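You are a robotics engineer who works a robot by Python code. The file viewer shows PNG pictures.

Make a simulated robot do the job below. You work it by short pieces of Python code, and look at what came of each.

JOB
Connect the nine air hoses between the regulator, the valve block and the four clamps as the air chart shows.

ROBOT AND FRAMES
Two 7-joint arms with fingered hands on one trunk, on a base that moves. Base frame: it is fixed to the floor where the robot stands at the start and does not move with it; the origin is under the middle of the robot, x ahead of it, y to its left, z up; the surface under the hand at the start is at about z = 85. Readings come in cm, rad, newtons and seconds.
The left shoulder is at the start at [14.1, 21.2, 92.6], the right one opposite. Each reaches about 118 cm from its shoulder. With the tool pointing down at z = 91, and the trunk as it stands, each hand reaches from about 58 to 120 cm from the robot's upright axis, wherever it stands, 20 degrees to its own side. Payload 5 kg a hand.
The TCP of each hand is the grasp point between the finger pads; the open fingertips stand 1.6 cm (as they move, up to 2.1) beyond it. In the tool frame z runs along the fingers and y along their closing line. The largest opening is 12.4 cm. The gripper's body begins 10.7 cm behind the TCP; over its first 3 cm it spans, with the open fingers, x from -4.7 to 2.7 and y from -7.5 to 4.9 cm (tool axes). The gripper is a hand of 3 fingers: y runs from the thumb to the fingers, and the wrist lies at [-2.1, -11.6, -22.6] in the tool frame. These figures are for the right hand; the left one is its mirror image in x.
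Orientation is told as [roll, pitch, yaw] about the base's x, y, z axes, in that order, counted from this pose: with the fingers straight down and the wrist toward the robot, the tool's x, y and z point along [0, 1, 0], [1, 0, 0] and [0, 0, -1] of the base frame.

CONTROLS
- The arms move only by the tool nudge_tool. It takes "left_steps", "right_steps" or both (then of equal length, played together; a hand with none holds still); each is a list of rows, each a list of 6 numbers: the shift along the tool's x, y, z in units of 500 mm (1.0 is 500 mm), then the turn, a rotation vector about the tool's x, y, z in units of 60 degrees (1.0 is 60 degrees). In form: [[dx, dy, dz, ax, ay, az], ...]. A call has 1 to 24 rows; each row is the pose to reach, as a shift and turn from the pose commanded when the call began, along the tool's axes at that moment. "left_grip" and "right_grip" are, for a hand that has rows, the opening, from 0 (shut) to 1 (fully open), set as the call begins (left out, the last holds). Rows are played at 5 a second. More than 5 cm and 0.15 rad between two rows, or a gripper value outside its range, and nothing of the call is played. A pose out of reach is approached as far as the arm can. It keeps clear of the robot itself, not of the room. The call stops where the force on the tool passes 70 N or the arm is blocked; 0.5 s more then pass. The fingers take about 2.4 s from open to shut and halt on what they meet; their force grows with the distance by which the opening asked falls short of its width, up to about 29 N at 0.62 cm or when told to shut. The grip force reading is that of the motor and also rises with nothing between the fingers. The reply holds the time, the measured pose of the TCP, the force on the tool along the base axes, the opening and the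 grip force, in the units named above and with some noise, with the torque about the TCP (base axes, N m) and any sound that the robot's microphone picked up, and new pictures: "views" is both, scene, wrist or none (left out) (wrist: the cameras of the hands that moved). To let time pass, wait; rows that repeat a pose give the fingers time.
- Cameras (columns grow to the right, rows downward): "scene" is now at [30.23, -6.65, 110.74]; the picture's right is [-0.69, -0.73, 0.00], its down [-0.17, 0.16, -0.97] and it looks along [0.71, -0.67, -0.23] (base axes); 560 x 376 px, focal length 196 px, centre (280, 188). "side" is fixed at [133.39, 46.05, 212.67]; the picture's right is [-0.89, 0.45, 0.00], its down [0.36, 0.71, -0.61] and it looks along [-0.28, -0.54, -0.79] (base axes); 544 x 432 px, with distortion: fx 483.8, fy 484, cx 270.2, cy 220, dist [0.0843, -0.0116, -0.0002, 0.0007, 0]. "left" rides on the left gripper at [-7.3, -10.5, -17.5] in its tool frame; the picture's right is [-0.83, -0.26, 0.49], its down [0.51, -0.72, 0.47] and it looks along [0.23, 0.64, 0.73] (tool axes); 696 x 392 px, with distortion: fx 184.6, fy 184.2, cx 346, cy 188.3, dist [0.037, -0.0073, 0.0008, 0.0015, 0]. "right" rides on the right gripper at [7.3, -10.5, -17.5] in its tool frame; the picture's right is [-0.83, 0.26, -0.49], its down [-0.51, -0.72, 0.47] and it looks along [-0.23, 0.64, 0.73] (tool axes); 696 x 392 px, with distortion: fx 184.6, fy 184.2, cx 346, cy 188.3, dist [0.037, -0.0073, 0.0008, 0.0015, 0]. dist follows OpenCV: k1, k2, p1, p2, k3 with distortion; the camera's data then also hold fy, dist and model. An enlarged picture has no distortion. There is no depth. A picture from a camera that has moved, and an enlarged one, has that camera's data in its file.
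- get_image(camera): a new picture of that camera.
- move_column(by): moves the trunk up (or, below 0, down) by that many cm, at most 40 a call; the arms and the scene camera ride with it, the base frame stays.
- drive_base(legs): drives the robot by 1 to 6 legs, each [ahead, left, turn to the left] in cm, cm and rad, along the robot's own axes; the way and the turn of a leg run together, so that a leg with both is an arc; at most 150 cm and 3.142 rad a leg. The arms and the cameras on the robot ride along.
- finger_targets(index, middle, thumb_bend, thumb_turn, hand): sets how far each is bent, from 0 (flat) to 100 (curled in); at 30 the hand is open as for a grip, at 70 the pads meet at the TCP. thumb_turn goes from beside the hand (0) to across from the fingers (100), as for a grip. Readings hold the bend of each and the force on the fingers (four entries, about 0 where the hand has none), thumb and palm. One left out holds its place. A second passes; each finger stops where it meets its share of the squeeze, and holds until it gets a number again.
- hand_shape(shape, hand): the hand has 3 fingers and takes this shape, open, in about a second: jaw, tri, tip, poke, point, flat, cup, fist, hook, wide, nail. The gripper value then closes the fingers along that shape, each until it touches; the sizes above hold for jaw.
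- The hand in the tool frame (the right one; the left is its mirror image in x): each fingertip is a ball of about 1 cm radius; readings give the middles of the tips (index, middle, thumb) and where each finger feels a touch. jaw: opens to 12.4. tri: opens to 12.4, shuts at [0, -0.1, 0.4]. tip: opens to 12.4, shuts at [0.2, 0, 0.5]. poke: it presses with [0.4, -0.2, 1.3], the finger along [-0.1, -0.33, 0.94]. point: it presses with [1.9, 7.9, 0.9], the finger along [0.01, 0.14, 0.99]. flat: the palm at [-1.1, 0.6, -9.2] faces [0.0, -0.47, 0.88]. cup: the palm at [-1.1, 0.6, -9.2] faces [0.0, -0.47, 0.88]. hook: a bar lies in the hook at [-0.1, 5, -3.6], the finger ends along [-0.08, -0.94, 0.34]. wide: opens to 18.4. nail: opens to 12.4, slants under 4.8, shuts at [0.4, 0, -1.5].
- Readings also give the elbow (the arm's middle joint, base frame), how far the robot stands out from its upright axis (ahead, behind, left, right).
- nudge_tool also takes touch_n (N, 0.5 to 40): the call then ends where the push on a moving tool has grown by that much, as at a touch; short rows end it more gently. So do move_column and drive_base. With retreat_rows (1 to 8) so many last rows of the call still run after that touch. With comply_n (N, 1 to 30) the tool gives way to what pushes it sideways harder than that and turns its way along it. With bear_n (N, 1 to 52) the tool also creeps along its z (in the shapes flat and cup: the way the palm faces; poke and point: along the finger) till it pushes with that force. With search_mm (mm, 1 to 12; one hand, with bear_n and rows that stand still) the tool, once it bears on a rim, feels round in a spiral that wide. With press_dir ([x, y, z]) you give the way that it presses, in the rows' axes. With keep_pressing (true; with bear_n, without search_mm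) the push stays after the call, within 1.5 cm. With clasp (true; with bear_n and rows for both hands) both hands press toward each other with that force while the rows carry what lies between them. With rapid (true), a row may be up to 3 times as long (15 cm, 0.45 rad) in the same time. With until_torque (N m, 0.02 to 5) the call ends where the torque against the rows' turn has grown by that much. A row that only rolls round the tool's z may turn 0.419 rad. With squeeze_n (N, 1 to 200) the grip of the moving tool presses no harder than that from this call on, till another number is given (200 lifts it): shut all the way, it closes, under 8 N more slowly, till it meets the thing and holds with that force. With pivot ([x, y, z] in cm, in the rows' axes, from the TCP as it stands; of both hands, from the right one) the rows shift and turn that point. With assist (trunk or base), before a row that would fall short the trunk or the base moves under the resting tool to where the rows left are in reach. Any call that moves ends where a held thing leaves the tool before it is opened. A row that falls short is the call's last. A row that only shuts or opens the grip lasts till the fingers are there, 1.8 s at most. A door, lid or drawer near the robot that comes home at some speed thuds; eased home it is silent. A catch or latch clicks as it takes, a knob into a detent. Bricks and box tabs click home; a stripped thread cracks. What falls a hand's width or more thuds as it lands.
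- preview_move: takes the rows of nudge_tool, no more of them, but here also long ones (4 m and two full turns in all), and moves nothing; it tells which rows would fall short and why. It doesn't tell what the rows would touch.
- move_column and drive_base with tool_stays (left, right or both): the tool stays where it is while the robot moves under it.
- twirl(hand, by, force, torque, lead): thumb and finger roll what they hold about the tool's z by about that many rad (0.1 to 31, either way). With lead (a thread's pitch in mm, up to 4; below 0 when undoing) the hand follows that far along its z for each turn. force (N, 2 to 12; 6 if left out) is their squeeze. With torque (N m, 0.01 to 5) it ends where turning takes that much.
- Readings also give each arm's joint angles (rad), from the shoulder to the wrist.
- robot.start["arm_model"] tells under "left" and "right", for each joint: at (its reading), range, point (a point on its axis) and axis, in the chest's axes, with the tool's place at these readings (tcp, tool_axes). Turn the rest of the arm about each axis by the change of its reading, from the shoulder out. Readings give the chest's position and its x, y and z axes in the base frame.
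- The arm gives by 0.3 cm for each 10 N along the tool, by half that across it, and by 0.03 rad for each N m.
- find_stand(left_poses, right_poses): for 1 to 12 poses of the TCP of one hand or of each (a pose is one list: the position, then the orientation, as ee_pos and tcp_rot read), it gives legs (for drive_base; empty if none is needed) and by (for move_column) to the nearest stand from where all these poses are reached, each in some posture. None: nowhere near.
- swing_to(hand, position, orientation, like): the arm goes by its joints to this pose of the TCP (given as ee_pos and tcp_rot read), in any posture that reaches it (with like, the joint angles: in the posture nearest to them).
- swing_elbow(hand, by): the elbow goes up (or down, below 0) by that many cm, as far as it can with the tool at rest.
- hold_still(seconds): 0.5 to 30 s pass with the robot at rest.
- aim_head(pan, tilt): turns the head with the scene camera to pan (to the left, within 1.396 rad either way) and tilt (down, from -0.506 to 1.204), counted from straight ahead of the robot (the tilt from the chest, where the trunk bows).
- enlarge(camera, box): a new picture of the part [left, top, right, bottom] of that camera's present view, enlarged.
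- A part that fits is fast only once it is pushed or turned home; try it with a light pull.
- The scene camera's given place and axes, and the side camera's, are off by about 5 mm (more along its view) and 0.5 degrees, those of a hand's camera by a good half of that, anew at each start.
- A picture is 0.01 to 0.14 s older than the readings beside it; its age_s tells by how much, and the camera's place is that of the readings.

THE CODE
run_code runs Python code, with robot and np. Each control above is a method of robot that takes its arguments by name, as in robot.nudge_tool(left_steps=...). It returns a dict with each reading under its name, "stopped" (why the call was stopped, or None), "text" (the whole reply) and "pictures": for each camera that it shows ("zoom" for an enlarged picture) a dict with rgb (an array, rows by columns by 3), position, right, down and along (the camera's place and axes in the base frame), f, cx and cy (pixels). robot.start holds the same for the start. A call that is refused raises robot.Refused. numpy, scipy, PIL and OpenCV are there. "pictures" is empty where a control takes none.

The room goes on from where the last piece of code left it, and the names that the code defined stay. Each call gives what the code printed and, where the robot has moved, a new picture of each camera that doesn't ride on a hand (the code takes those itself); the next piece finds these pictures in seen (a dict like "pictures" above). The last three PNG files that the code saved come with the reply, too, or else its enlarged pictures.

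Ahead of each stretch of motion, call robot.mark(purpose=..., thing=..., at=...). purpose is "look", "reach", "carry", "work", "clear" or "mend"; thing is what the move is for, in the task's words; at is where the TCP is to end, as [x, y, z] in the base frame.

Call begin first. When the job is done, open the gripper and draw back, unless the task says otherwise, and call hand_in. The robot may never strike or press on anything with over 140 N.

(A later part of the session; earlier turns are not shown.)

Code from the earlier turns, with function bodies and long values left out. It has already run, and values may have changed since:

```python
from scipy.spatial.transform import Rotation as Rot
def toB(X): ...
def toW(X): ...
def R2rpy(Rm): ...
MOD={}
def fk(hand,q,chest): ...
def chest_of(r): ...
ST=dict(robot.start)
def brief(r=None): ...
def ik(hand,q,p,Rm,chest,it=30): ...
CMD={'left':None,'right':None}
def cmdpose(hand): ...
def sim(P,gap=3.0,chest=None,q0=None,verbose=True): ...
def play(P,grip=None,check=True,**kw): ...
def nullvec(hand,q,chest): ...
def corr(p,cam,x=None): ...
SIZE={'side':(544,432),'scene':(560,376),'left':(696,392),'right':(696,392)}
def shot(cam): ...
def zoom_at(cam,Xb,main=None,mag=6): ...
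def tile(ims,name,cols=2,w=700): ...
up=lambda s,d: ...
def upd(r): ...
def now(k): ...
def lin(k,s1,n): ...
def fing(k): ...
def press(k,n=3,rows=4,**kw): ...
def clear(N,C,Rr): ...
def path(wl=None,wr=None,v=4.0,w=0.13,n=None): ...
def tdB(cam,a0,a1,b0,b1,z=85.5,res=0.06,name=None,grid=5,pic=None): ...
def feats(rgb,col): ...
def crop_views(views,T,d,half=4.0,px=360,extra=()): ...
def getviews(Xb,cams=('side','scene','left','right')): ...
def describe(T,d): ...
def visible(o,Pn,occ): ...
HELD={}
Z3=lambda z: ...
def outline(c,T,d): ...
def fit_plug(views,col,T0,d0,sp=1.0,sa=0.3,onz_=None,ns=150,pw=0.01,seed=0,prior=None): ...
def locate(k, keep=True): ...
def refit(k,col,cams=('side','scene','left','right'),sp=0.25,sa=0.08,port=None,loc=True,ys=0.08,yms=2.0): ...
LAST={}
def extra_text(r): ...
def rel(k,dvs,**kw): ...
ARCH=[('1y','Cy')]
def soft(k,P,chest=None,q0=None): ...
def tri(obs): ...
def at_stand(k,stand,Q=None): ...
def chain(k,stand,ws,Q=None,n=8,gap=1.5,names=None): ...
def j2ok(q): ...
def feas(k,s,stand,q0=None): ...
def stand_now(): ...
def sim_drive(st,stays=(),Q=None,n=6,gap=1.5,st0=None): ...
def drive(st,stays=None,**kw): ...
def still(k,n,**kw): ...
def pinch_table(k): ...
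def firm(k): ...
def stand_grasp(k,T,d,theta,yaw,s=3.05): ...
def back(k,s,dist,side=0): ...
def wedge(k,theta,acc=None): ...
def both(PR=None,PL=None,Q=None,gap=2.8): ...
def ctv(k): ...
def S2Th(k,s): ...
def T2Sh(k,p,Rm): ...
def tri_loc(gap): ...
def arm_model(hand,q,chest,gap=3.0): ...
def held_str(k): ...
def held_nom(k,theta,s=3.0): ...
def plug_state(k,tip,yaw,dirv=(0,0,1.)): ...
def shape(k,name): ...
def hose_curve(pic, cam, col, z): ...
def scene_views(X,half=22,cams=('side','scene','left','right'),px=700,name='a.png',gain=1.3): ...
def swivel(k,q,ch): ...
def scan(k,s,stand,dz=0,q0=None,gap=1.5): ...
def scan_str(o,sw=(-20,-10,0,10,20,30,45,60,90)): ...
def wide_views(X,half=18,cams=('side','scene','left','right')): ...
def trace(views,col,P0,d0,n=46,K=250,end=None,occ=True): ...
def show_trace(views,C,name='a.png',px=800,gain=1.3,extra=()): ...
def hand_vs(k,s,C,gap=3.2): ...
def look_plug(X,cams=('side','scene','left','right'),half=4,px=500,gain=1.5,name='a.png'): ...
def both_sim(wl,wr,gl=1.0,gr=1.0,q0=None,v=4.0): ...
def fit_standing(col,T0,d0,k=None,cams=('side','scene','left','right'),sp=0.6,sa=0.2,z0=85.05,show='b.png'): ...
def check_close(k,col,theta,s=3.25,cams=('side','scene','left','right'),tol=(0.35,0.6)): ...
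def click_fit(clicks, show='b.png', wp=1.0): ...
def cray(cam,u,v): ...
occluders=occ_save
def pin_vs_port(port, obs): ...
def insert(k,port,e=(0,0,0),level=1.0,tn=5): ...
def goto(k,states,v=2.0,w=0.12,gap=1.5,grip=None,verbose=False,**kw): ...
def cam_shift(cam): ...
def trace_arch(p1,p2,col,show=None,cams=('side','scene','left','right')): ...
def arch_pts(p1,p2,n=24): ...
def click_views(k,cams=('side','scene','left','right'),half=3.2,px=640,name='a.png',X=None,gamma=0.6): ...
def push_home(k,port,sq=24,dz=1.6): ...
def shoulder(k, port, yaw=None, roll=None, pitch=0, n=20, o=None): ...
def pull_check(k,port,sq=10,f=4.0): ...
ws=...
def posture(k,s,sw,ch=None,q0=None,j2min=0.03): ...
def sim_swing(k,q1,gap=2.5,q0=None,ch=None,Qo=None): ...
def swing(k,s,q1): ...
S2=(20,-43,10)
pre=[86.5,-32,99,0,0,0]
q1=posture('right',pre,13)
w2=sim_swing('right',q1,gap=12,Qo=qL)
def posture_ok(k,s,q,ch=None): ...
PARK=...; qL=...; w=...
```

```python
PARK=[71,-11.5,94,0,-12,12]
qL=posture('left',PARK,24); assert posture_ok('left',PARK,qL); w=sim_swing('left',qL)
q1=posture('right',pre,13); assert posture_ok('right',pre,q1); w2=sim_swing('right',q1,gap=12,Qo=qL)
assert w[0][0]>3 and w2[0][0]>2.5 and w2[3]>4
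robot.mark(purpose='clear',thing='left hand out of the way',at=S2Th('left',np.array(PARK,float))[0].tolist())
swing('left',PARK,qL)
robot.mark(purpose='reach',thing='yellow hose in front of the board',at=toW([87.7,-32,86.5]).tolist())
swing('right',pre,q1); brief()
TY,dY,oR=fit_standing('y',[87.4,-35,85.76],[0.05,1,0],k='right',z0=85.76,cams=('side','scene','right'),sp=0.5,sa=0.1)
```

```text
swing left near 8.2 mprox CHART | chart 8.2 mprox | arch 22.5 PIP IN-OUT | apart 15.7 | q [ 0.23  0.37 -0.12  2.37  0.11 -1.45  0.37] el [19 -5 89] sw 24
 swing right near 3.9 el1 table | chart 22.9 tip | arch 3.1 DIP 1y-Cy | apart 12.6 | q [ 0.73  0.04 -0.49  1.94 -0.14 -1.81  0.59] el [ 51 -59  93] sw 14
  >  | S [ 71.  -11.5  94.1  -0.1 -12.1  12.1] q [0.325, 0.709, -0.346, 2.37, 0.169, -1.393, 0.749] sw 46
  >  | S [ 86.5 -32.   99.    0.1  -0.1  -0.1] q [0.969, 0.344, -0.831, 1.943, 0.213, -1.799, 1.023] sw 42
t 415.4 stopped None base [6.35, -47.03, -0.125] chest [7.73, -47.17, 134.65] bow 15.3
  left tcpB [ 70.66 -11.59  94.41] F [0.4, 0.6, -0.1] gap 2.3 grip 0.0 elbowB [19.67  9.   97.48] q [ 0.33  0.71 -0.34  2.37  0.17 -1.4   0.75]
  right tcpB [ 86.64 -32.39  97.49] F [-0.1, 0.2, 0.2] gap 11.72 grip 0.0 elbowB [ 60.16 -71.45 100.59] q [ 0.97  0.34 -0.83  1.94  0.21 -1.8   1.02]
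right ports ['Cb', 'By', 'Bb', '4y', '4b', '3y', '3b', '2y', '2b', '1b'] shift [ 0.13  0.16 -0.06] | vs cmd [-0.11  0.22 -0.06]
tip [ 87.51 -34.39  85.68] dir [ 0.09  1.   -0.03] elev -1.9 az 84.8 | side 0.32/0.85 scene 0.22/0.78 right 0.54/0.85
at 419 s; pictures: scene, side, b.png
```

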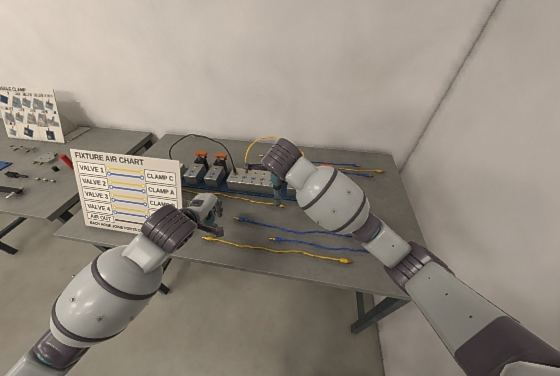

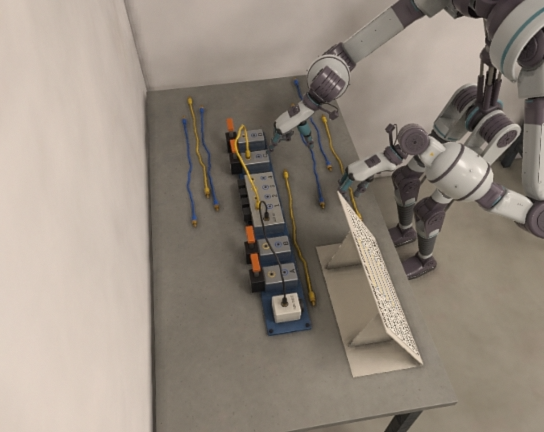

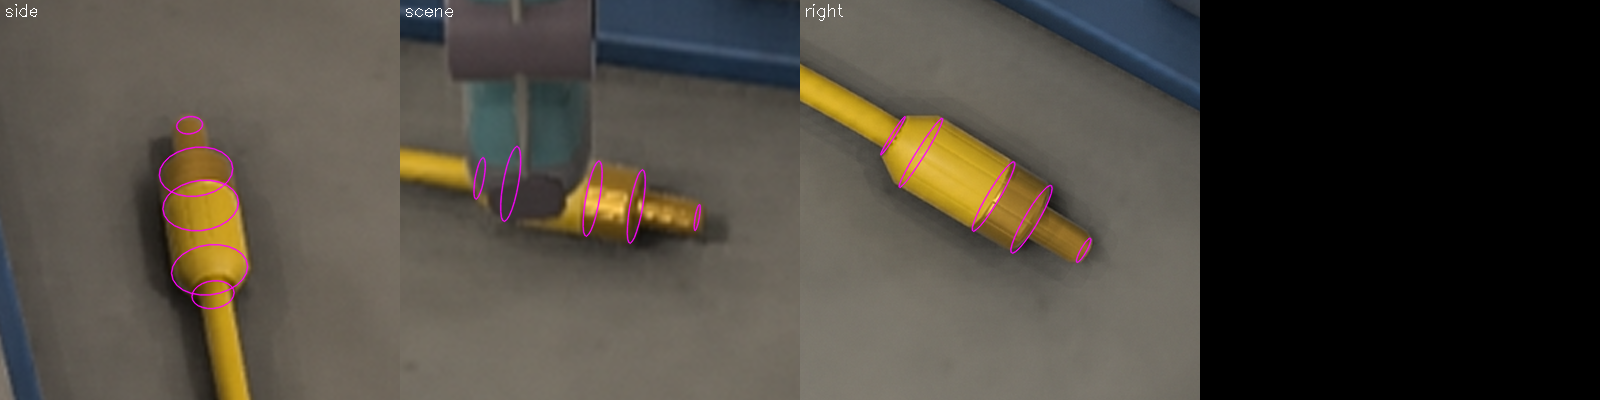

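```python
r=upd(robot.swing_elbow(hand='right',by=-7.5)); CMD['right']=None; print(extra_text(r),ST['right_joint angles'],toB(ST['right_elbow']),'sw %.0f'%swivel('right',np.array(ST['right_joint angles']),chest_of(ST)))
def scoop(k,X,yaw,o,opening=0.17,via=None,pitch=0,what='hose'):
    g=np.r_[X[0]-o[0],X[1]-o[1],86.55-o[2],0,pitch,yaw]
    P=path(**{'wl' if k=='left' else 'wr':(via or [])+[up(g,4),g]},v=3.0); sim(P,gap=opening*12.4); soft(k,P)
    robot.mark(purpose='reach',thing=what,at=P[k][-1][0].tolist())
    r=play(P,grip={k:opening},touch_n=None) if False else play(P,grip={k:opening})
    fing(k); r=press(k,n=3,rows=2); fing(k)
    r=press(k,n=3,rows=4,squeeze_n=5,**{k+'_grip':0.0}); fing(k); return r
pose,dx=locate('right',keep=False); o=toB(pose[0]-cmdpose('right')[0])
# the fingers are still wide open: shut them on the way down, well above the blocks
X=TY+3.0*dY+np.array([-0.25,0,0])
r=scoop('right',X,-4,o,opening=0.185,via=[[86.2,-31.8,97,0,0,-2]],what='right plug of the yellow hose')
look_plug(X,cams=('side','right'),half=4,px=600);
```

```text
[0.766, 0.101, -0.543, 1.939, -0.072, -1.824, 0.675] [ 52.29 -61.97  93.67] sw 19
right ports ['Cb', 'By', 'Bb', '4y', '4b', '3y', '3b', '2y', '2b', '1b'] shift [ 0.08  0.2  -0.11] | vs cmd [ 0.2   0.17 -0.07]
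 sim right N 7 | near 0.2 DIP plate 6 | chart 21.6 cam 4 | ikerr 0.00 lim 0.19 q [ 0.65  0.11 -0.59  1.79 -0.16 -1.6   0.79] elbow [ 47.64 -63.29  91.14]
 arms apart 8.5 MCP cam 5
  arches right 7.8 PIP 1y-Cy 3
right S [ 87.51 -31.52  86.75  -0.06  -0.23  -3.97] gap 3.09 grip 0.0 tips [0.44, 2.28, -1.45] [0.29, -2.49, -1.76] ff 0.0 0.0 touch None F [-0.1, -0.6, 0.4]
right S [ 87.32 -31.57  86.7   -0.06  -0.23  -3.97] gap 2.33 grip 0.0 tips [0.41, 2.1, -1.46] [0.31, -2.29, -1.62] ff 0.0 0.1 touch None F [0.03, -0.11, 0.51]
right S [ 87.31 -31.57  86.65  -0.06  -0.29  -3.97] gap 0.72 grip 5.1 tips [0.57, 1.24, -1.39] [0.3, -1.73, -1.53] ff 5.8 5.7 touch [[-0.02, 0.51, -0.61], None, [-0.11, -1.01, -0.61]] F [-0.37, -0.34, 3.04]
at 430 s; pictures: scene, side, a.png
```

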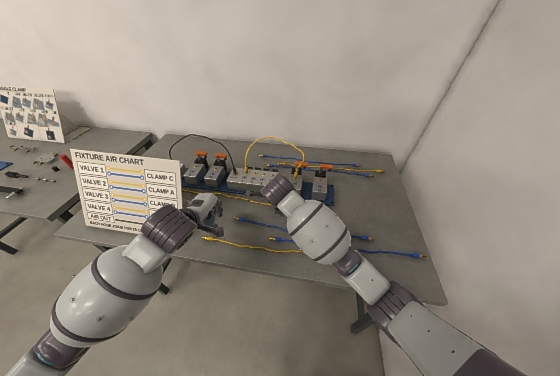

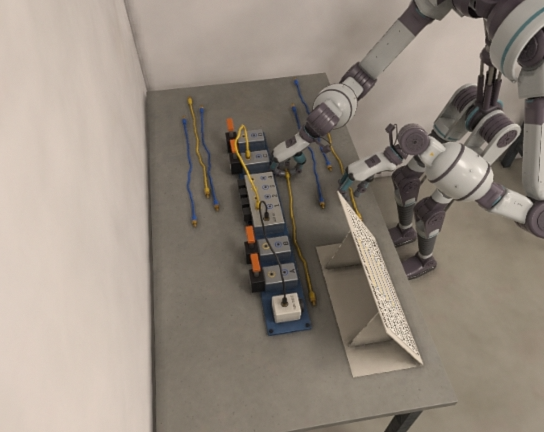

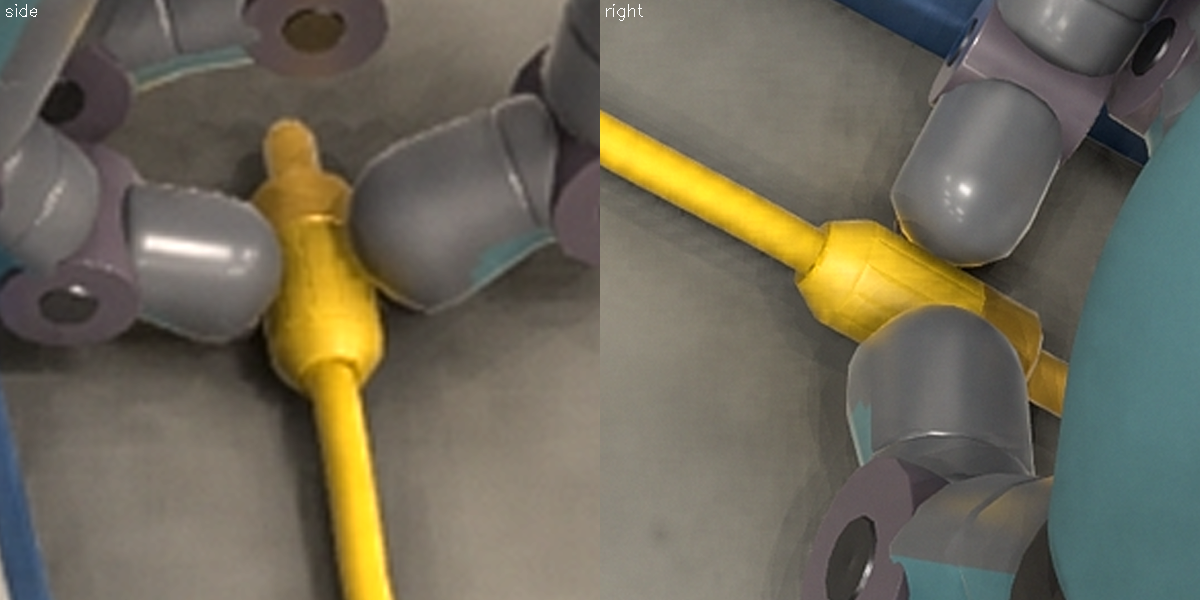

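```python
s=now('right')
P,Q=both_sim(None,[[86.5,-31.8,87.6,0,0,-4],[84,-35,88.3,0,0,-4],[82.8,-44,88.3,0,0,0],[83,-58,88,0,0,0],[83,-60,86.9,0,0,0]],gr=0.8,v=2.5)
robot.mark(purpose='carry',thing='yellow hose, out from the blocks',at=P['right'][-1][0].tolist())
r=play(P); print(extra_text(r)); fing('right'); brief()
im=tdB('side',72,96,-68,4,z=85.3,res=0.05,name='c.png',grid=2)
```

```text
sim right N 16 | near -6.6 el1 wallR 15 | chart 21.6 cam 0 | ikerr 0.00 lim 0.33 q [ 0.41  0.74 -0.4   2.11  0.3  -1.39  0.81] elbow [ 40.61 -92.89  98.82]
 arms apart 8.3 MCP cam 0
  arches right 8.3 mMCP 1y-Cy 0
STOPPED stopped in row 14 (right hand): the arm was blocked (forearm on something outside); the commanded pose is now the measured one
the right forearm leant on something, up to 35 N | stops so far: 1 | stopped in row 14 (right hand): the arm was blocked (forearm on something outside); the commanded pose is now the measured one
right S [ 83.22 -55.86  88.09  -0.06   0.06  -0.13] gap 0.67 grip 4.8 tips [0.57, 1.24, -1.39] [0.3, -1.73, -1.53] ff 4.9 4.8 touch [[0.03, 0.51, -0.59], None, [-0.08, -0.82, -0.56]] F [0.8, 0.1, -1.0]
t 432.8 stopped stopped in row 14 (right hand): the arm was blocked (forearm on something outside); the commanded pose is now the measured one base [6.35, -47.02, -0.125] chest [7.75, -47.19, 134.55] bow 15.4
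  left tcpB [ 70.7  -11.69  94.31] F [0.0, 0.3, -0.2] gap 2.3 grip 0.0 elbowB [19.6  9.1 97.2] q [ 0.33  0.71 -0.34  2.37  0.17 -1.4   0.75]
  right tcpB [ 83.32 -56.21  86.59] F [0.8, 0.1, -1.0] gap 0.67 grip 4.8 elbowB [ 42.62 -89.65  96.89] q [ 0.48  0.67 -0.45  2.11  0.26 -1.47  0.82]
at 433 s; pictures: scene, side, c.png
```

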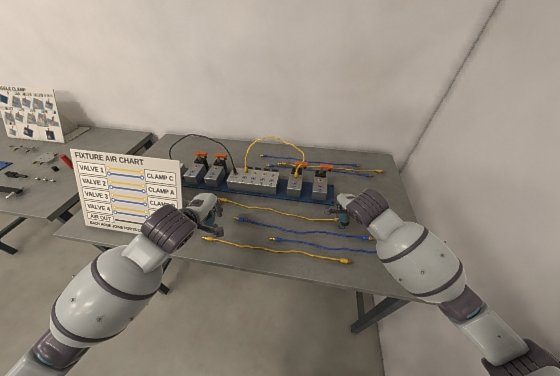

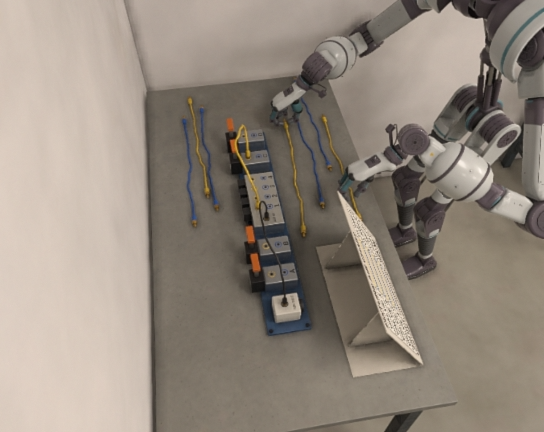

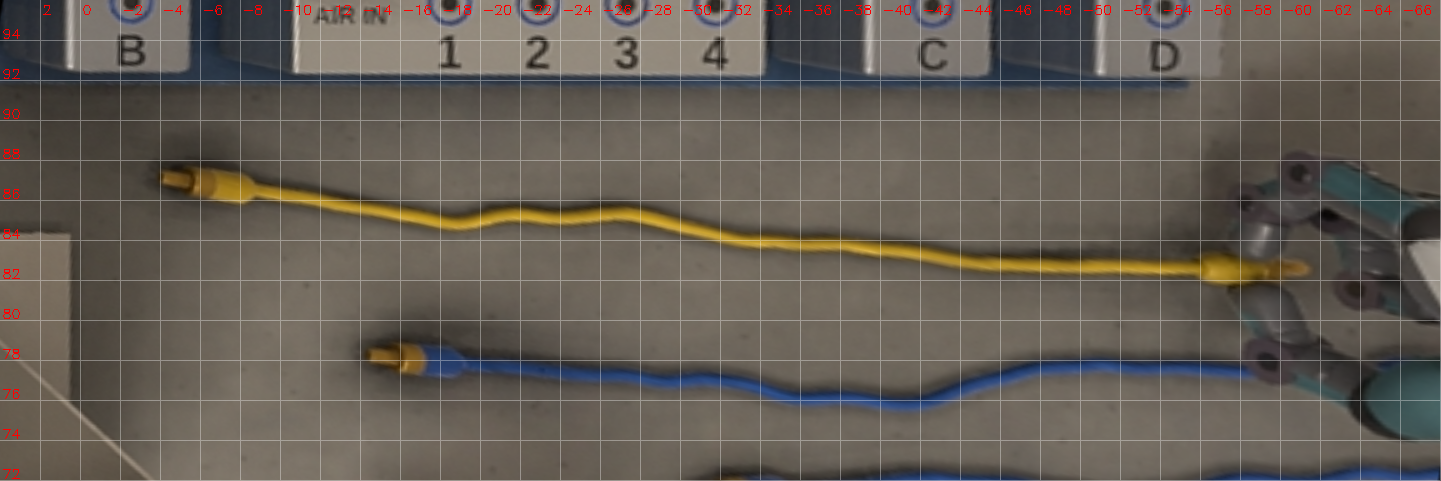

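```python
ARMP={'wr1','wr2','fa8','fa14','fa19','fa26','fa33','el1','el2','ua1','ua2','flange','cam','stalk'}
def guard(P,gap,lim=1.5,handlim=-0.6,apart=2.0):
    ch=chest_of(ST); Q={k:np.array(ST[k+'_joint angles'],float) for k in('left','right')}; N=len(next(iter(P.values()))); msg=[]; first={}
    for i in range(-1,N):
        M={}
        for k in Q:
            if k in P and i>=0:
                Q[k],e=ik(k,Q[k],*P[k][i],ch)
                if e>0.3: msg.append('ik %s row %d'%(k,i))
            M[k]=arm_model(k,Q[k],ch,gap)
            if k in P:
                Nn,C,Rr=M[k]; a=np.array([n in ARMP for n in Nn]); pad=np.zeros((5,3))+np.array([50,-40,200.])
                ca=clear(['-']*5+[n for n in Nn if n in ARMP],np.r_[pad,C[a]],np.r_[np.zeros(5),Rr[a]]); hh=clear([n for n in Nn if n not in ARMP],C[~a],Rr[~a])
                wl=(C[:,1]-Rr).min()+95.3
                for key,val,th,who in ((k+' arm',ca[0][0],lim,ca[0]),(k+' hand',hh[0][0],handlim,hh[0]),(k+' hand-chart',hh[1][0],lim,hh[1]),(k+' wall',wl,3.0,round(wl,1))):
                    first.setdefault(key,val)
                    if i>=0 and val<th and val<first[key]-0.15: msg.append('%s %s row %d'%(key,who,i))
        D=(np.linalg.norm(M['left'][1][:,None]-M['right'][1][None],axis=2)-M['left'][2][:,None]-M['right'][2][None]).min(); first.setdefault('ap',D)
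        if i>=0 and D<apart and D<first['ap']-0.15: msg.append('arms %.1f row %d'%(D,i))
    return msg
_play=play
def play(P,grip=None,check=True,lim=1.5,handlim=-0.6,apart=2.0,**kw):
    gap={k:(12.4*grip[k] if grip and k in grip and 12.4*grip[k]>ST[k+'_finger_gap'] else min(ST[k+'_finger_gap'],max(2.0,12.4*grip[k]) if grip and k in grip else 99)) for k in('left','right')}
    m=guard(P,gap,lim,handlim,apart)
    if m: print('GUARD:',m[:3],'...',m[-2:]); raise RuntimeError('guard')
    r=_play(P,grip=grip,check=check,**kw)
    if 'leant' in r['text']: print('LEANT',extra_text(r))
    return r
def hose_a(col,b,a0,a1,cam='side',z=85.3):
    # where a hose that lies along b crosses the line b, and its heading
    im=tdB(cam,a0,a1,b-3,b+3,z=z,res=0.05,grid=1000); F=feats(im,col)[1]; F=F*(F>0.5); aa=a1-(np.arange(F.shape[0])+0.5)*0.05; bb=b+3-(np.arange(F.shape[1])+0.5)*0.05
    w=F.sum(0); ok=w>3; A=(F*aa[:,None]).sum(0)[ok]/w[ok]; c=np.polyfit(bb[ok]-b,A,1)
    print('hose at a=%.2f slope %.1f deg, width %.2f, cols %.0f%%'%(c[1],np.degrees(np.arctan(c[0])),np.median(w[ok])*0.05,100*ok.mean())); return c[1],-np.degrees(np.arctan(c[0]))
s=now('right'); CMD['right']=None
robot.mark(purpose='carry',thing='yellow hose, set the plug down',at=toW([83.2,-55.4,86.8]).tolist())
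r=play({'right':lin('right',[83.2,-55.3,86.85,0,0,0],2)}); fing('right')
a,yw=hose_a('y',-31.7,81,88); print(a,yw)
```

```text
LEANT the right forearm leant on something, up to 6 N | stops so far: 1
right S [ 83.2  -55.56  86.78  -0.17   0.17  -0.13] gap 0.67 grip 4.9 tips [0.57, 1.24, -1.39] [0.3, -1.73, -1.53] ff 5.0 4.9 touch [[0.0, 0.47, -0.61], None, [-0.2, -0.96, -0.56]] F [-0.2, 0.6, -0.8]
hose at a=84.48 slope 11.9 deg, width 0.64, cols 100%
84.47630836479365 -11.930035384748848
at 434 s; pictures: scene, side, 1756_zoom.png
```

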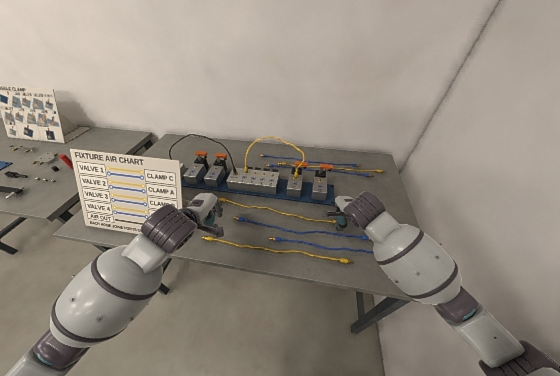

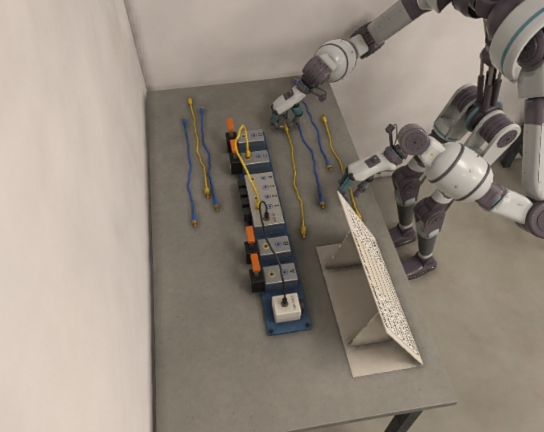

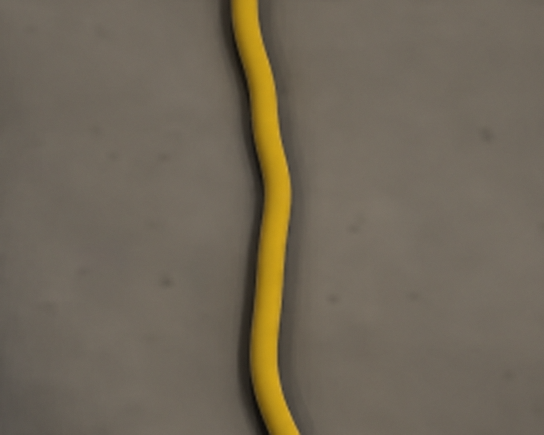

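```python
o=np.array([0.1,0.15,-0.08])
r=scoop('right',[84.55,-31.2],-8,o,opening=0.18,via=[[83.2,-54.5,88.6,0,0,0],[83.4,-48,90.5,0,0,-2]],what='middle of the yellow hose')
brief()
robot.mark(purpose='carry',thing='yellow hose',at=(np.array(ST['right_ee_pos'])+Z3(4)).tolist())
r=rel('right',[Z3(z) for z in (0.8,1.6,2.4,3.4,4.6)]); fing('right')
look_plug(now('right')[:3]-Z3(1),cams=('side','right','left'),half=5,px=500);
```

```text
sim right N 14 | near -2.8 el1 wallR 0 | chart 20.7 cam 12 | ikerr 0.00 lim 0.24 q [ 0.72  0.22 -0.76  1.84 -0.1  -1.69  1.02] elbow [ 50.56 -67.47  92.56]
 arms apart 6.8 MCP cam 12
  arches right 9.2 PIP 1y-Cy 8
right S [ 84.37 -31.39  86.57   0.11   0.17  -7.98] gap 2.14 grip 0.0 tips [0.52, 2.09, -1.4] [0.3, -2.2, -1.56] ff 0.1 0.0 touch None F [0.0, -0.4, 0.3]
right S [ 84.26 -31.41  86.41   0.11   0.17  -7.98] gap 2.14 grip 0.2 tips [0.52, 2.09, -1.4] [0.3, -2.2, -1.56] ff 0.1 0.0 touch None F [0.19, -0.15, 0.18]
right S [ 84.29 -31.42  86.4    0.17   0.17  -7.98] gap 0.0 grip 5.6 tips [0.69, 0.58, -1.36] [0.25, -1.27, -1.6] ff 0.1 0.0 touch None F [-0.06, -0.4, 3.03]
t 439.5 stopped None base [6.35, -47.03, -0.125] chest [7.81, -47.23, 134.73] bow 15.4
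  left tcpB [ 70.68 -11.74  94.32] F [-0.8, 0.4, -0.6] gap 2.3 grip 0.0 elbowB [19.6  9.1 97.2] q [ 0.33  0.71 -0.34  2.37  0.17 -1.4   0.75]
  right tcpB [ 84.33 -31.78  84.9 ] F [0.6, -0.9, 2.2] gap 0.0 grip 5.6 elbowB [ 50.23 -67.29  92.4 ] q [ 0.7   0.22 -0.75  1.84 -0.1  -1.68  1.02]
  > stops so far: 1
right S [ 84.31 -31.33  90.9    0.17   0.17  -7.98] gap 0.0 grip 4.9 tips [0.69, 0.58, -1.36] [0.25, -1.27, -1.6] ff 0.0 0.0 touch None F [-0.4, -0.1, -0.2]
at 443 s; pictures: scene, side, a.png
```

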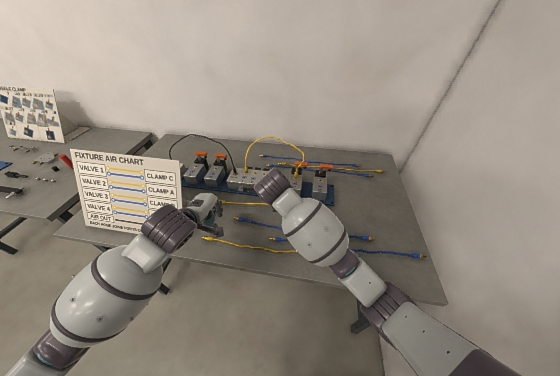

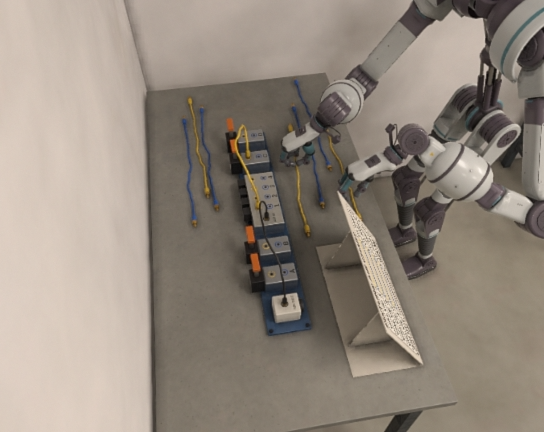

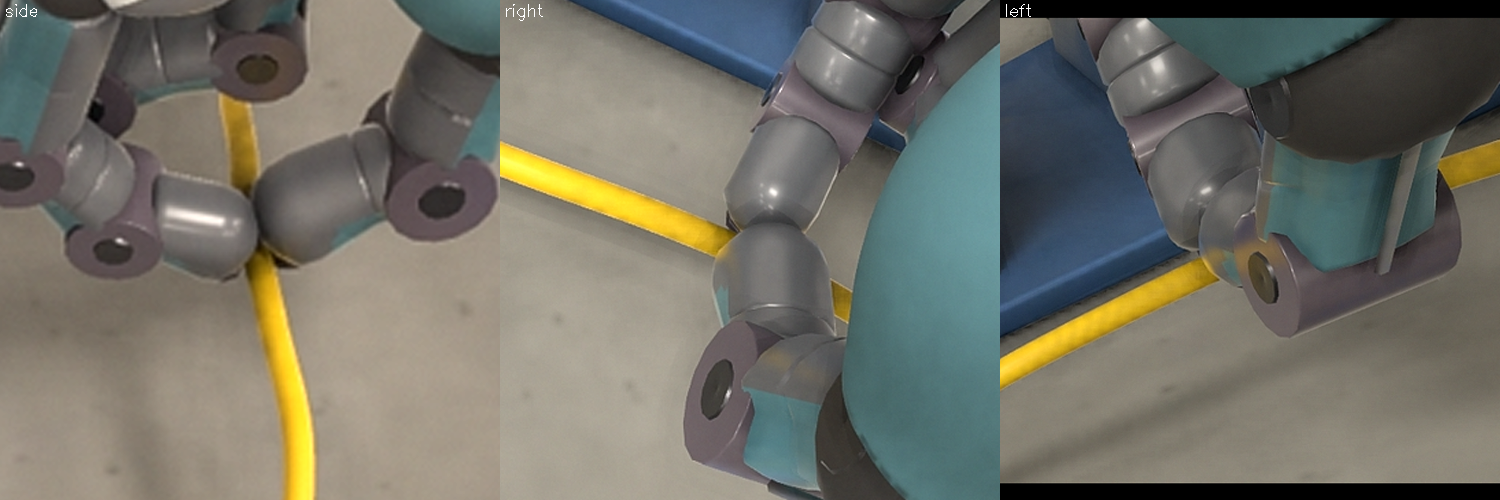

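```python
P,Q=both_sim(None,[[84.6,-35,99,0,-3,-4],[84.8,-37,109.4,0,-8,0]],gr=0.3,v=2.0)
robot.mark(purpose='carry',thing='yellow hose',at=P['right'][-1][0].tolist())
r=play(P); fing('right'); brief()
scene_views([85,-37,97],half=18,px=800);
```

```text
sim right N 11 | near 3.7 PIP blkC 0 | chart 21.3 cam 0 | ikerr 0.00 lim 0.07 q [ 0.9   0.29 -0.62  2.15  0.05 -1.94  0.79] elbow [ 58.35 -69.65  98.55]
 arms apart 7.9 palm1 cam 0
  arches right 9.5 PIP 1y-Cy 2
right S [ 84.87 -36.92 109.15  -0.4   -7.96   0.22] gap 0.0 grip 5.3 tips [0.69, 0.58, -1.36] [0.25, -1.27, -1.6] ff 0.0 0.0 touch None F [0.2, 0.2, -0.6]
t 445.3 stopped None base [6.35, -47.02, -0.125] chest [7.86, -47.23, 134.71] bow 15.4
  left tcpB [ 70.71 -11.73  94.31] F [-0.1, 0.4, -0.6] gap 2.3 grip 0.1 elbowB [20.06  9.06 97.36] q [ 0.33  0.71 -0.34  2.37  0.17 -1.4   0.75]
  right tcpB [ 85.18 -37.28 107.68] F [0.2, 0.2, -0.6] gap 0.0 grip 5.3 elbowB [ 58.42 -69.83  98.75] q [ 0.91  0.29 -0.63  2.15  0.05 -1.94  0.79]
at 448 s; pictures: scene, side, a.png
```

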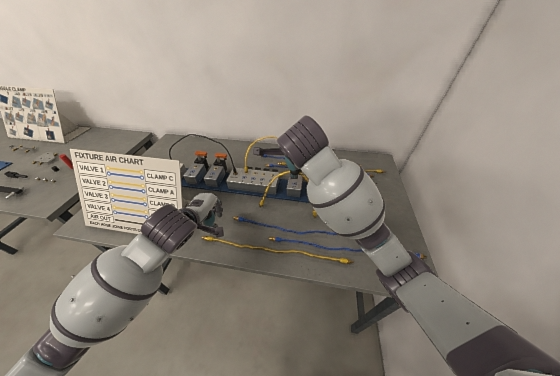

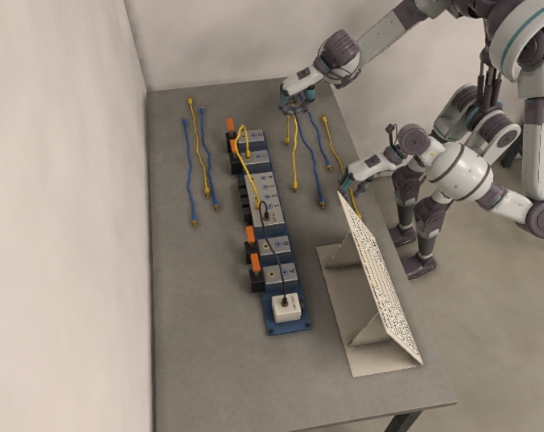

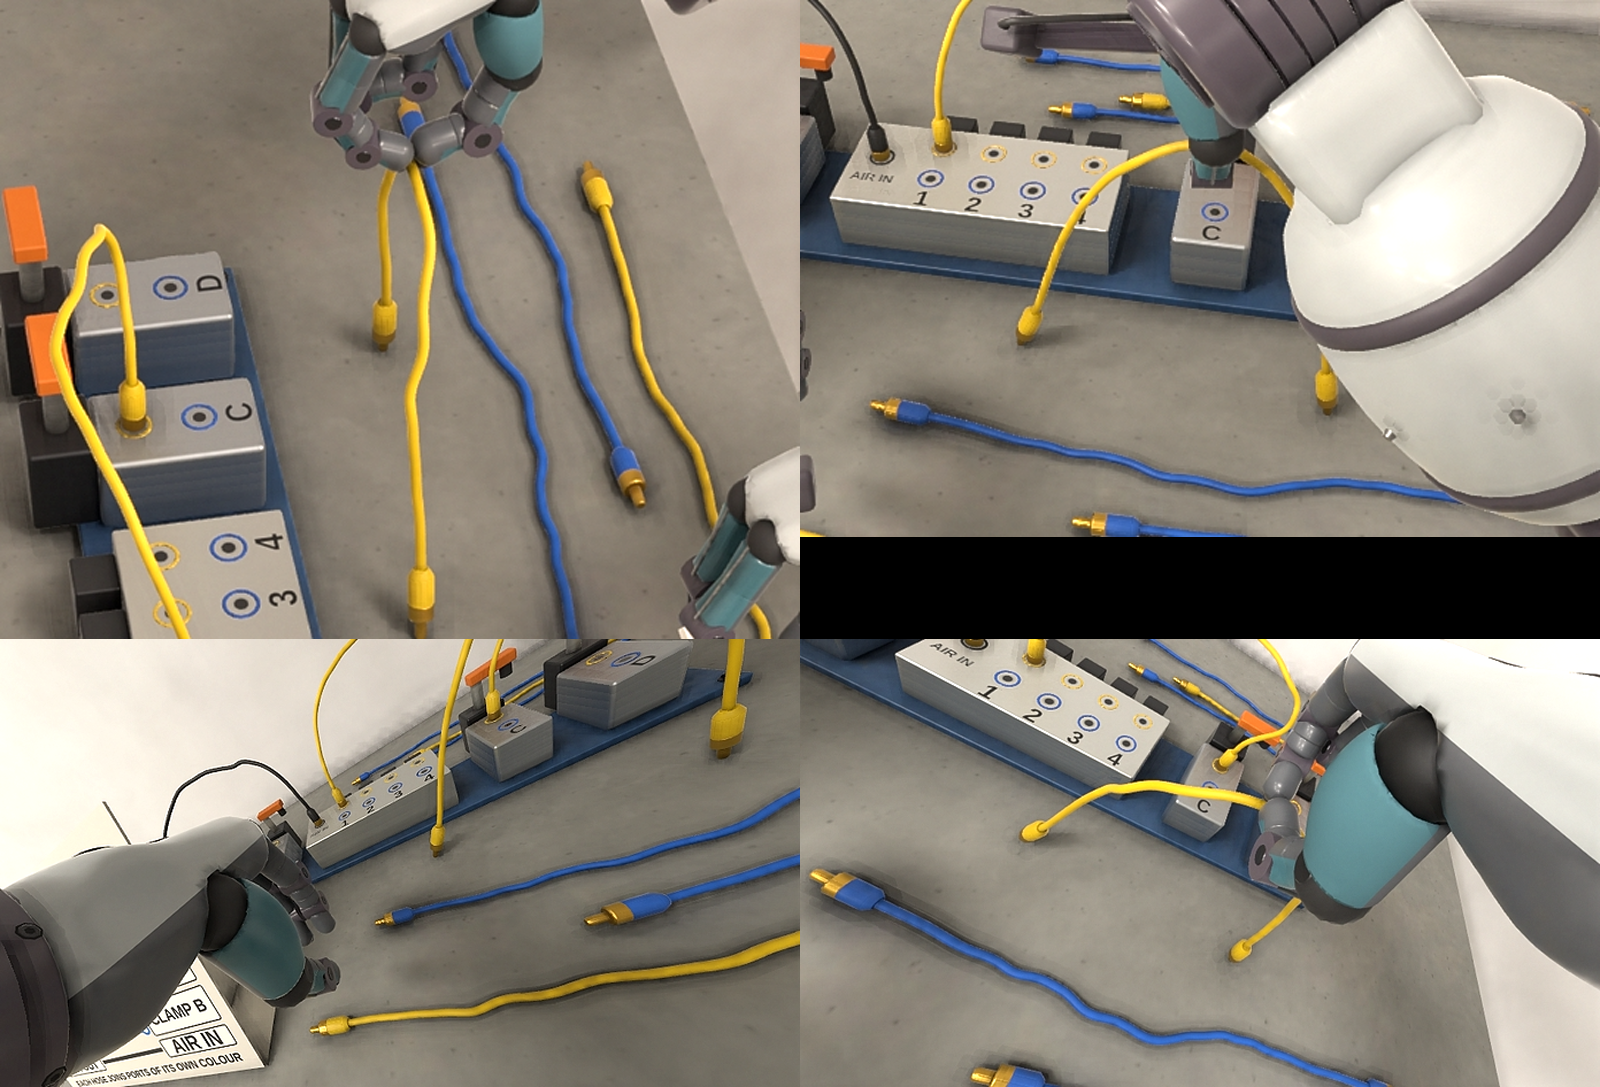

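```python
def wide_views(X,half=18,cams=('side','scene','left','right'),fix=True):
    out=[]
    for cam in cams:
        main=shot(cam); c=corr(main,cam); d=(toW(X)-c['position'])@c['along']
        if d<5: continue
        W_,H_=SIZE[cam]; mag=float(np.clip(H_/(2*half*c['f']/d),1.3,6)); z=zoom_at(cam,np.array(X,float),main,mag=mag)
        if z is not None: out.append((cam,z))
    return out
def find_leg(vw,col,P0,d0,n=27):
    C=trace(vw,col,P0,np.array(d0,float)/np.linalg.norm(d0),n=n); i=np.argmax(C[:,2]<88.8) if (C[:,2]<88.8).any() else len(C)-1
    C=C[:i+1]; d=C[max(0,i-4)]-C[i]; d/=np.linalg.norm(d); return C[i]-d*(C[i,2]-85)/max(d[2],0.4),d,C[::-1]
def fit_standing(col,T0,d0,k=None,cams=('side','scene','left','right'),sp=0.6,sa=0.2,z0=85.05,show='b.png',shifts=None):
    dx=shifts if shifts is not None else {}
    for h_ in ('left','right'):
        if h_ in cams and h_ not in dx: pose,dx[h_]=locate(h_,keep=False); dx[h_+'cmd']=toB(pose[0]-cmdpose(h_)[0])
    if 'scene' in cams and 'scene' not in dx: dx['scene']=cam_shift('scene')
    occ=occluders(); v=[]; d0=np.array(d0,float)/np.linalg.norm(d0); T0=np.array(T0,float)
    for cam,z in getviews(T0+2*d0,cams):
        if cam in dx: z['position']=z['position']+dx[cam]
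        c=corr(z,cam); Pn,Nn,vis=outline(c,toW(T0),toW(d0))
        if (vis*visible(c['position'],Pn,occ)).mean()>0.15: v.append((cam,z))
    T,d,sc=fit_plug(v,col,T0,d0,sp=sp,sa=sa,prior=(lambda T,d:((T[2]-z0)/0.08)**2) if z0 else None); print(describe(T,d),'|',sc)
    if show: tile(crop_views(v,T,d,px=300),show,cols=4,w=300)
    return T,d,dx.get((k or 'x')+'cmd')
s=now('right'); vw=wide_views(s[:3]-Z3(12),17); P0=s[:3]-Z3(0.9)
T0,d0,CL=find_leg(vw,'y',P0,[0,1,-0.3]); T1,d1,CR=find_leg(vw,'y',P0,[0,-1,-0.3]); print(T0,len(CL),T1,len(CR))
sh={}
TL,dL,oL=fit_standing('y',T0,d0,k='left',shifts=sh,show='a.png'); TR,dR,oR=fit_standing('y',T1,d1,k='right',shifts=sh)
for yaw in (0,15):
    g=stand_grasp('left',TL,dL,80,yaw,s=3.25); print(np.round(g,1),hand_vs('left',g,CL[3:]))
g=stand_grasp('left',TL,dL,80,10,s=3.25)
P,Q=both_sim([back('left',g,4,2.5),g],None,gl=3.0)
```

```text
[ 85.86 -23.51  85.  ] 26 [106.22 -80.27  89.28] 28
left ports ['Cb', '4b', '3b', '2b', '1b'] shift [-0.05 -0.04 -0.09] | vs cmd [-0.33  0.05 -0.01]
right ports ['4y', '4b', '3y', '3b', '2y', '2b', '1b'] shift [-0.01  0.16  0.12] | vs cmd [-0.02  0.26 -0.32]
scene ports ['Cb', 'By', 'Bb', 'Ay', 'Ab', '4y', '3y', '3b', '2y', '2b', '1b'] shift [-0.01  0.07 -0.  ]
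tip [ 86.13 -23.27  85.08] dir [-0.04 -0.33  0.94] elev 70.6 az -96.9 | side 0.44/0.85 scene 0.31/0.72 left 0.54/0.82 right 0.39/0.62
tip [105.82 -79.69  85.1 ] dir [-0.43  0.6   0.68] elev 42.5 az 125.4 | side 0.00/0.69 scene 0.00/0.62
[ 86.  -24.3  88.1   9.2  -2.2  -0.8] (-0.6, 'palm1')
[ 86.  -24.3  88.1   8.2  -6.8  12.8] (-0.5, 'palm1')
 sim left N 9 | near 2.2 PIP valve 8 | chart 9.0 mprox 0 | ikerr 0.00 lim 0.16 q [ 0.72  0.36 -0.69  1.93  0.   -1.54  0.65] elbow [38.97 -3.21 94.33]
 arms apart 3.3 wr2 cam 5
  arches left 12.5 mPIP 1y-Cy 5
at 465 s; pictures: a.png, b.png
```

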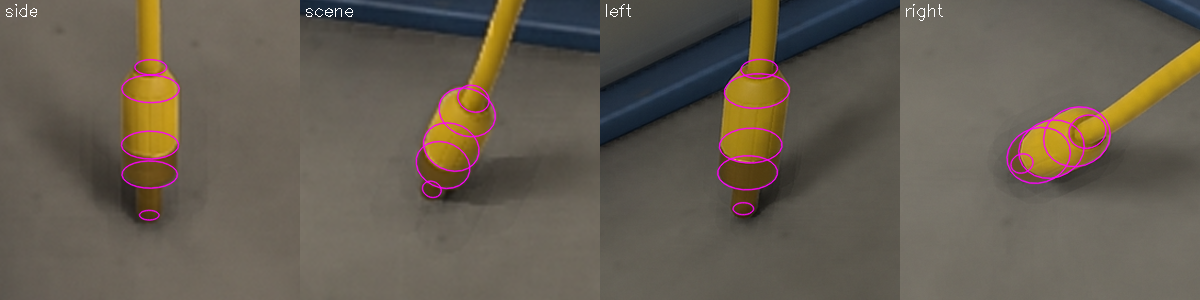

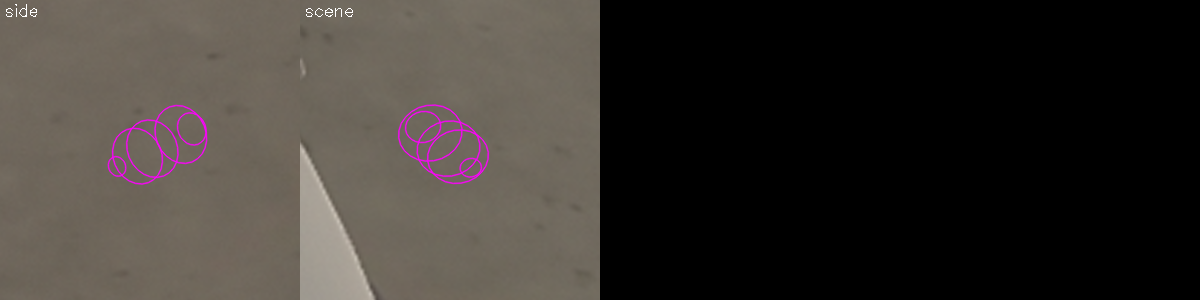

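```python
def take(k,col,T,d,o,theta,yaw,via=(),s=3.3,opening=0.25,sq=7,side=2.0,what='plug',v=3.0,cams=('side','scene','left','right')):
    g=stand_grasp(k,np.array(T)-o,d,theta,yaw,s=s); print('grasp',np.round(g,1))
    P=path(**{'wl' if k=='left' else 'wr':list(via)+[back(k,g,3.5,side),g]},v=v); sim(P,gap=3.0); soft(k,P)
    robot.mark(purpose='reach',thing=what,at=S2Th(k,g)[0].tolist())
    r=play(P,grip={k:opening}); fing(k)
    held_nom(k,theta,s); ims=refit(k,col,cams=cams,ys=1.0,yms=10)
    t,dt=HELD[k]; c=ctv(k); s_=(c-t)@dt; off=t+s_*dt-c
    if abs(off[0])>0.3 or abs(off[1])>0.45 or not 3.0<s_<3.6:
        if np.abs(off).max()>1.2: print('NOT CLOSED'); return False,ims
        T1,d1,pose=LAST[k]; mv=toB(pose[1]@(off+(s-s_)*dt)); print('trim',mv); r=rel(k,[mv*0.6,mv]); HELD[k]=(c-s*dt,dt)
    r=still(k,2,**{k+'_grip':0.0},squeeze_n=sq); fing(k); print(ST[k+'_finger forces'],ST[k+'_fingertips'])
    return min(ST[k+'_finger forces'][0],ST[k+'_finger forces'][1],ST[k+'_finger forces'][4])>0.8,ims
ok,ims=take('left','y',np.r_[TL[:2],85.0],dL,oL,76,8,via=[[78,-16,94.5,2,-8,10]],what='left plug of the yellow hose',sq=11)
print(ok); tile(ims+look_plug(TL+2.5*dL,name=None,px=360,cams=('side','left')),'a.png',cols=3,w=400)
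```

```text
grasp [ 86.3 -24.4  88.1   4.8  -4.6   6.4]
 sim left N 10 | near 2.0 PIP valve 9 | chart 8.6 mprox 0 | ikerr 0.00 lim 0.15 q [ 0.71  0.38 -0.66  1.93  0.09 -1.48  0.64] elbow [38.46 -2.44 94.45]
 arms apart 3.5 cam tIP 7
  arches left 12.0 mPIP 1y-Cy 6
left S [ 86.47 -24.39  88.36   4.81  -4.93   6.57] gap 2.99 grip 0.1 tips [-1.24, 2.48, 0.5] [-0.07, -2.57, 0.32] ff 0.0 0.0 touch None F [0.5, 0.4, -0.5]
left ports ['Db', 'Cb', '4y', '4b'] shift [-0.03 -0.24 -0.1 ] | vs cmd [-0.11 -0.11  0.03]
left tip [ 86.15 -23.21  85.11] dir [-0.06 -0.35  0.93] elev 69.1 az -99.5 | side 0.44/0.85 left 0.40/0.58
   in hand: theta 74.8 yawmis -1.0 pinch at 3.30 offset [ 0.16 -0.25 -0.04] | moved [-0.22  0.2   0.06]
  > stops so far: 1
left S [ 86.47 -24.37  88.41   4.81  -4.93   6.46] gap 0.52 grip 7.2 tips [-1.34, 0.94, 0.58] [0.01, -1.49, 0.28] ff 4.4 7.2 touch [[-0.77, 0.52, 0.4], [0.61, 0.53, 1.05], [-0.13, -0.65, 0.42]] F [-0.12, 0.17, 0.1]
[4.4, 3.2, 0.0, 0.0, 7.2, 0.0] [[-1.34, 0.94, 0.58], [1.18, 1.09, 0.45], [0.01, -1.49, 0.28]]
True
at 472 s; pictures: scene, side, a.png
```

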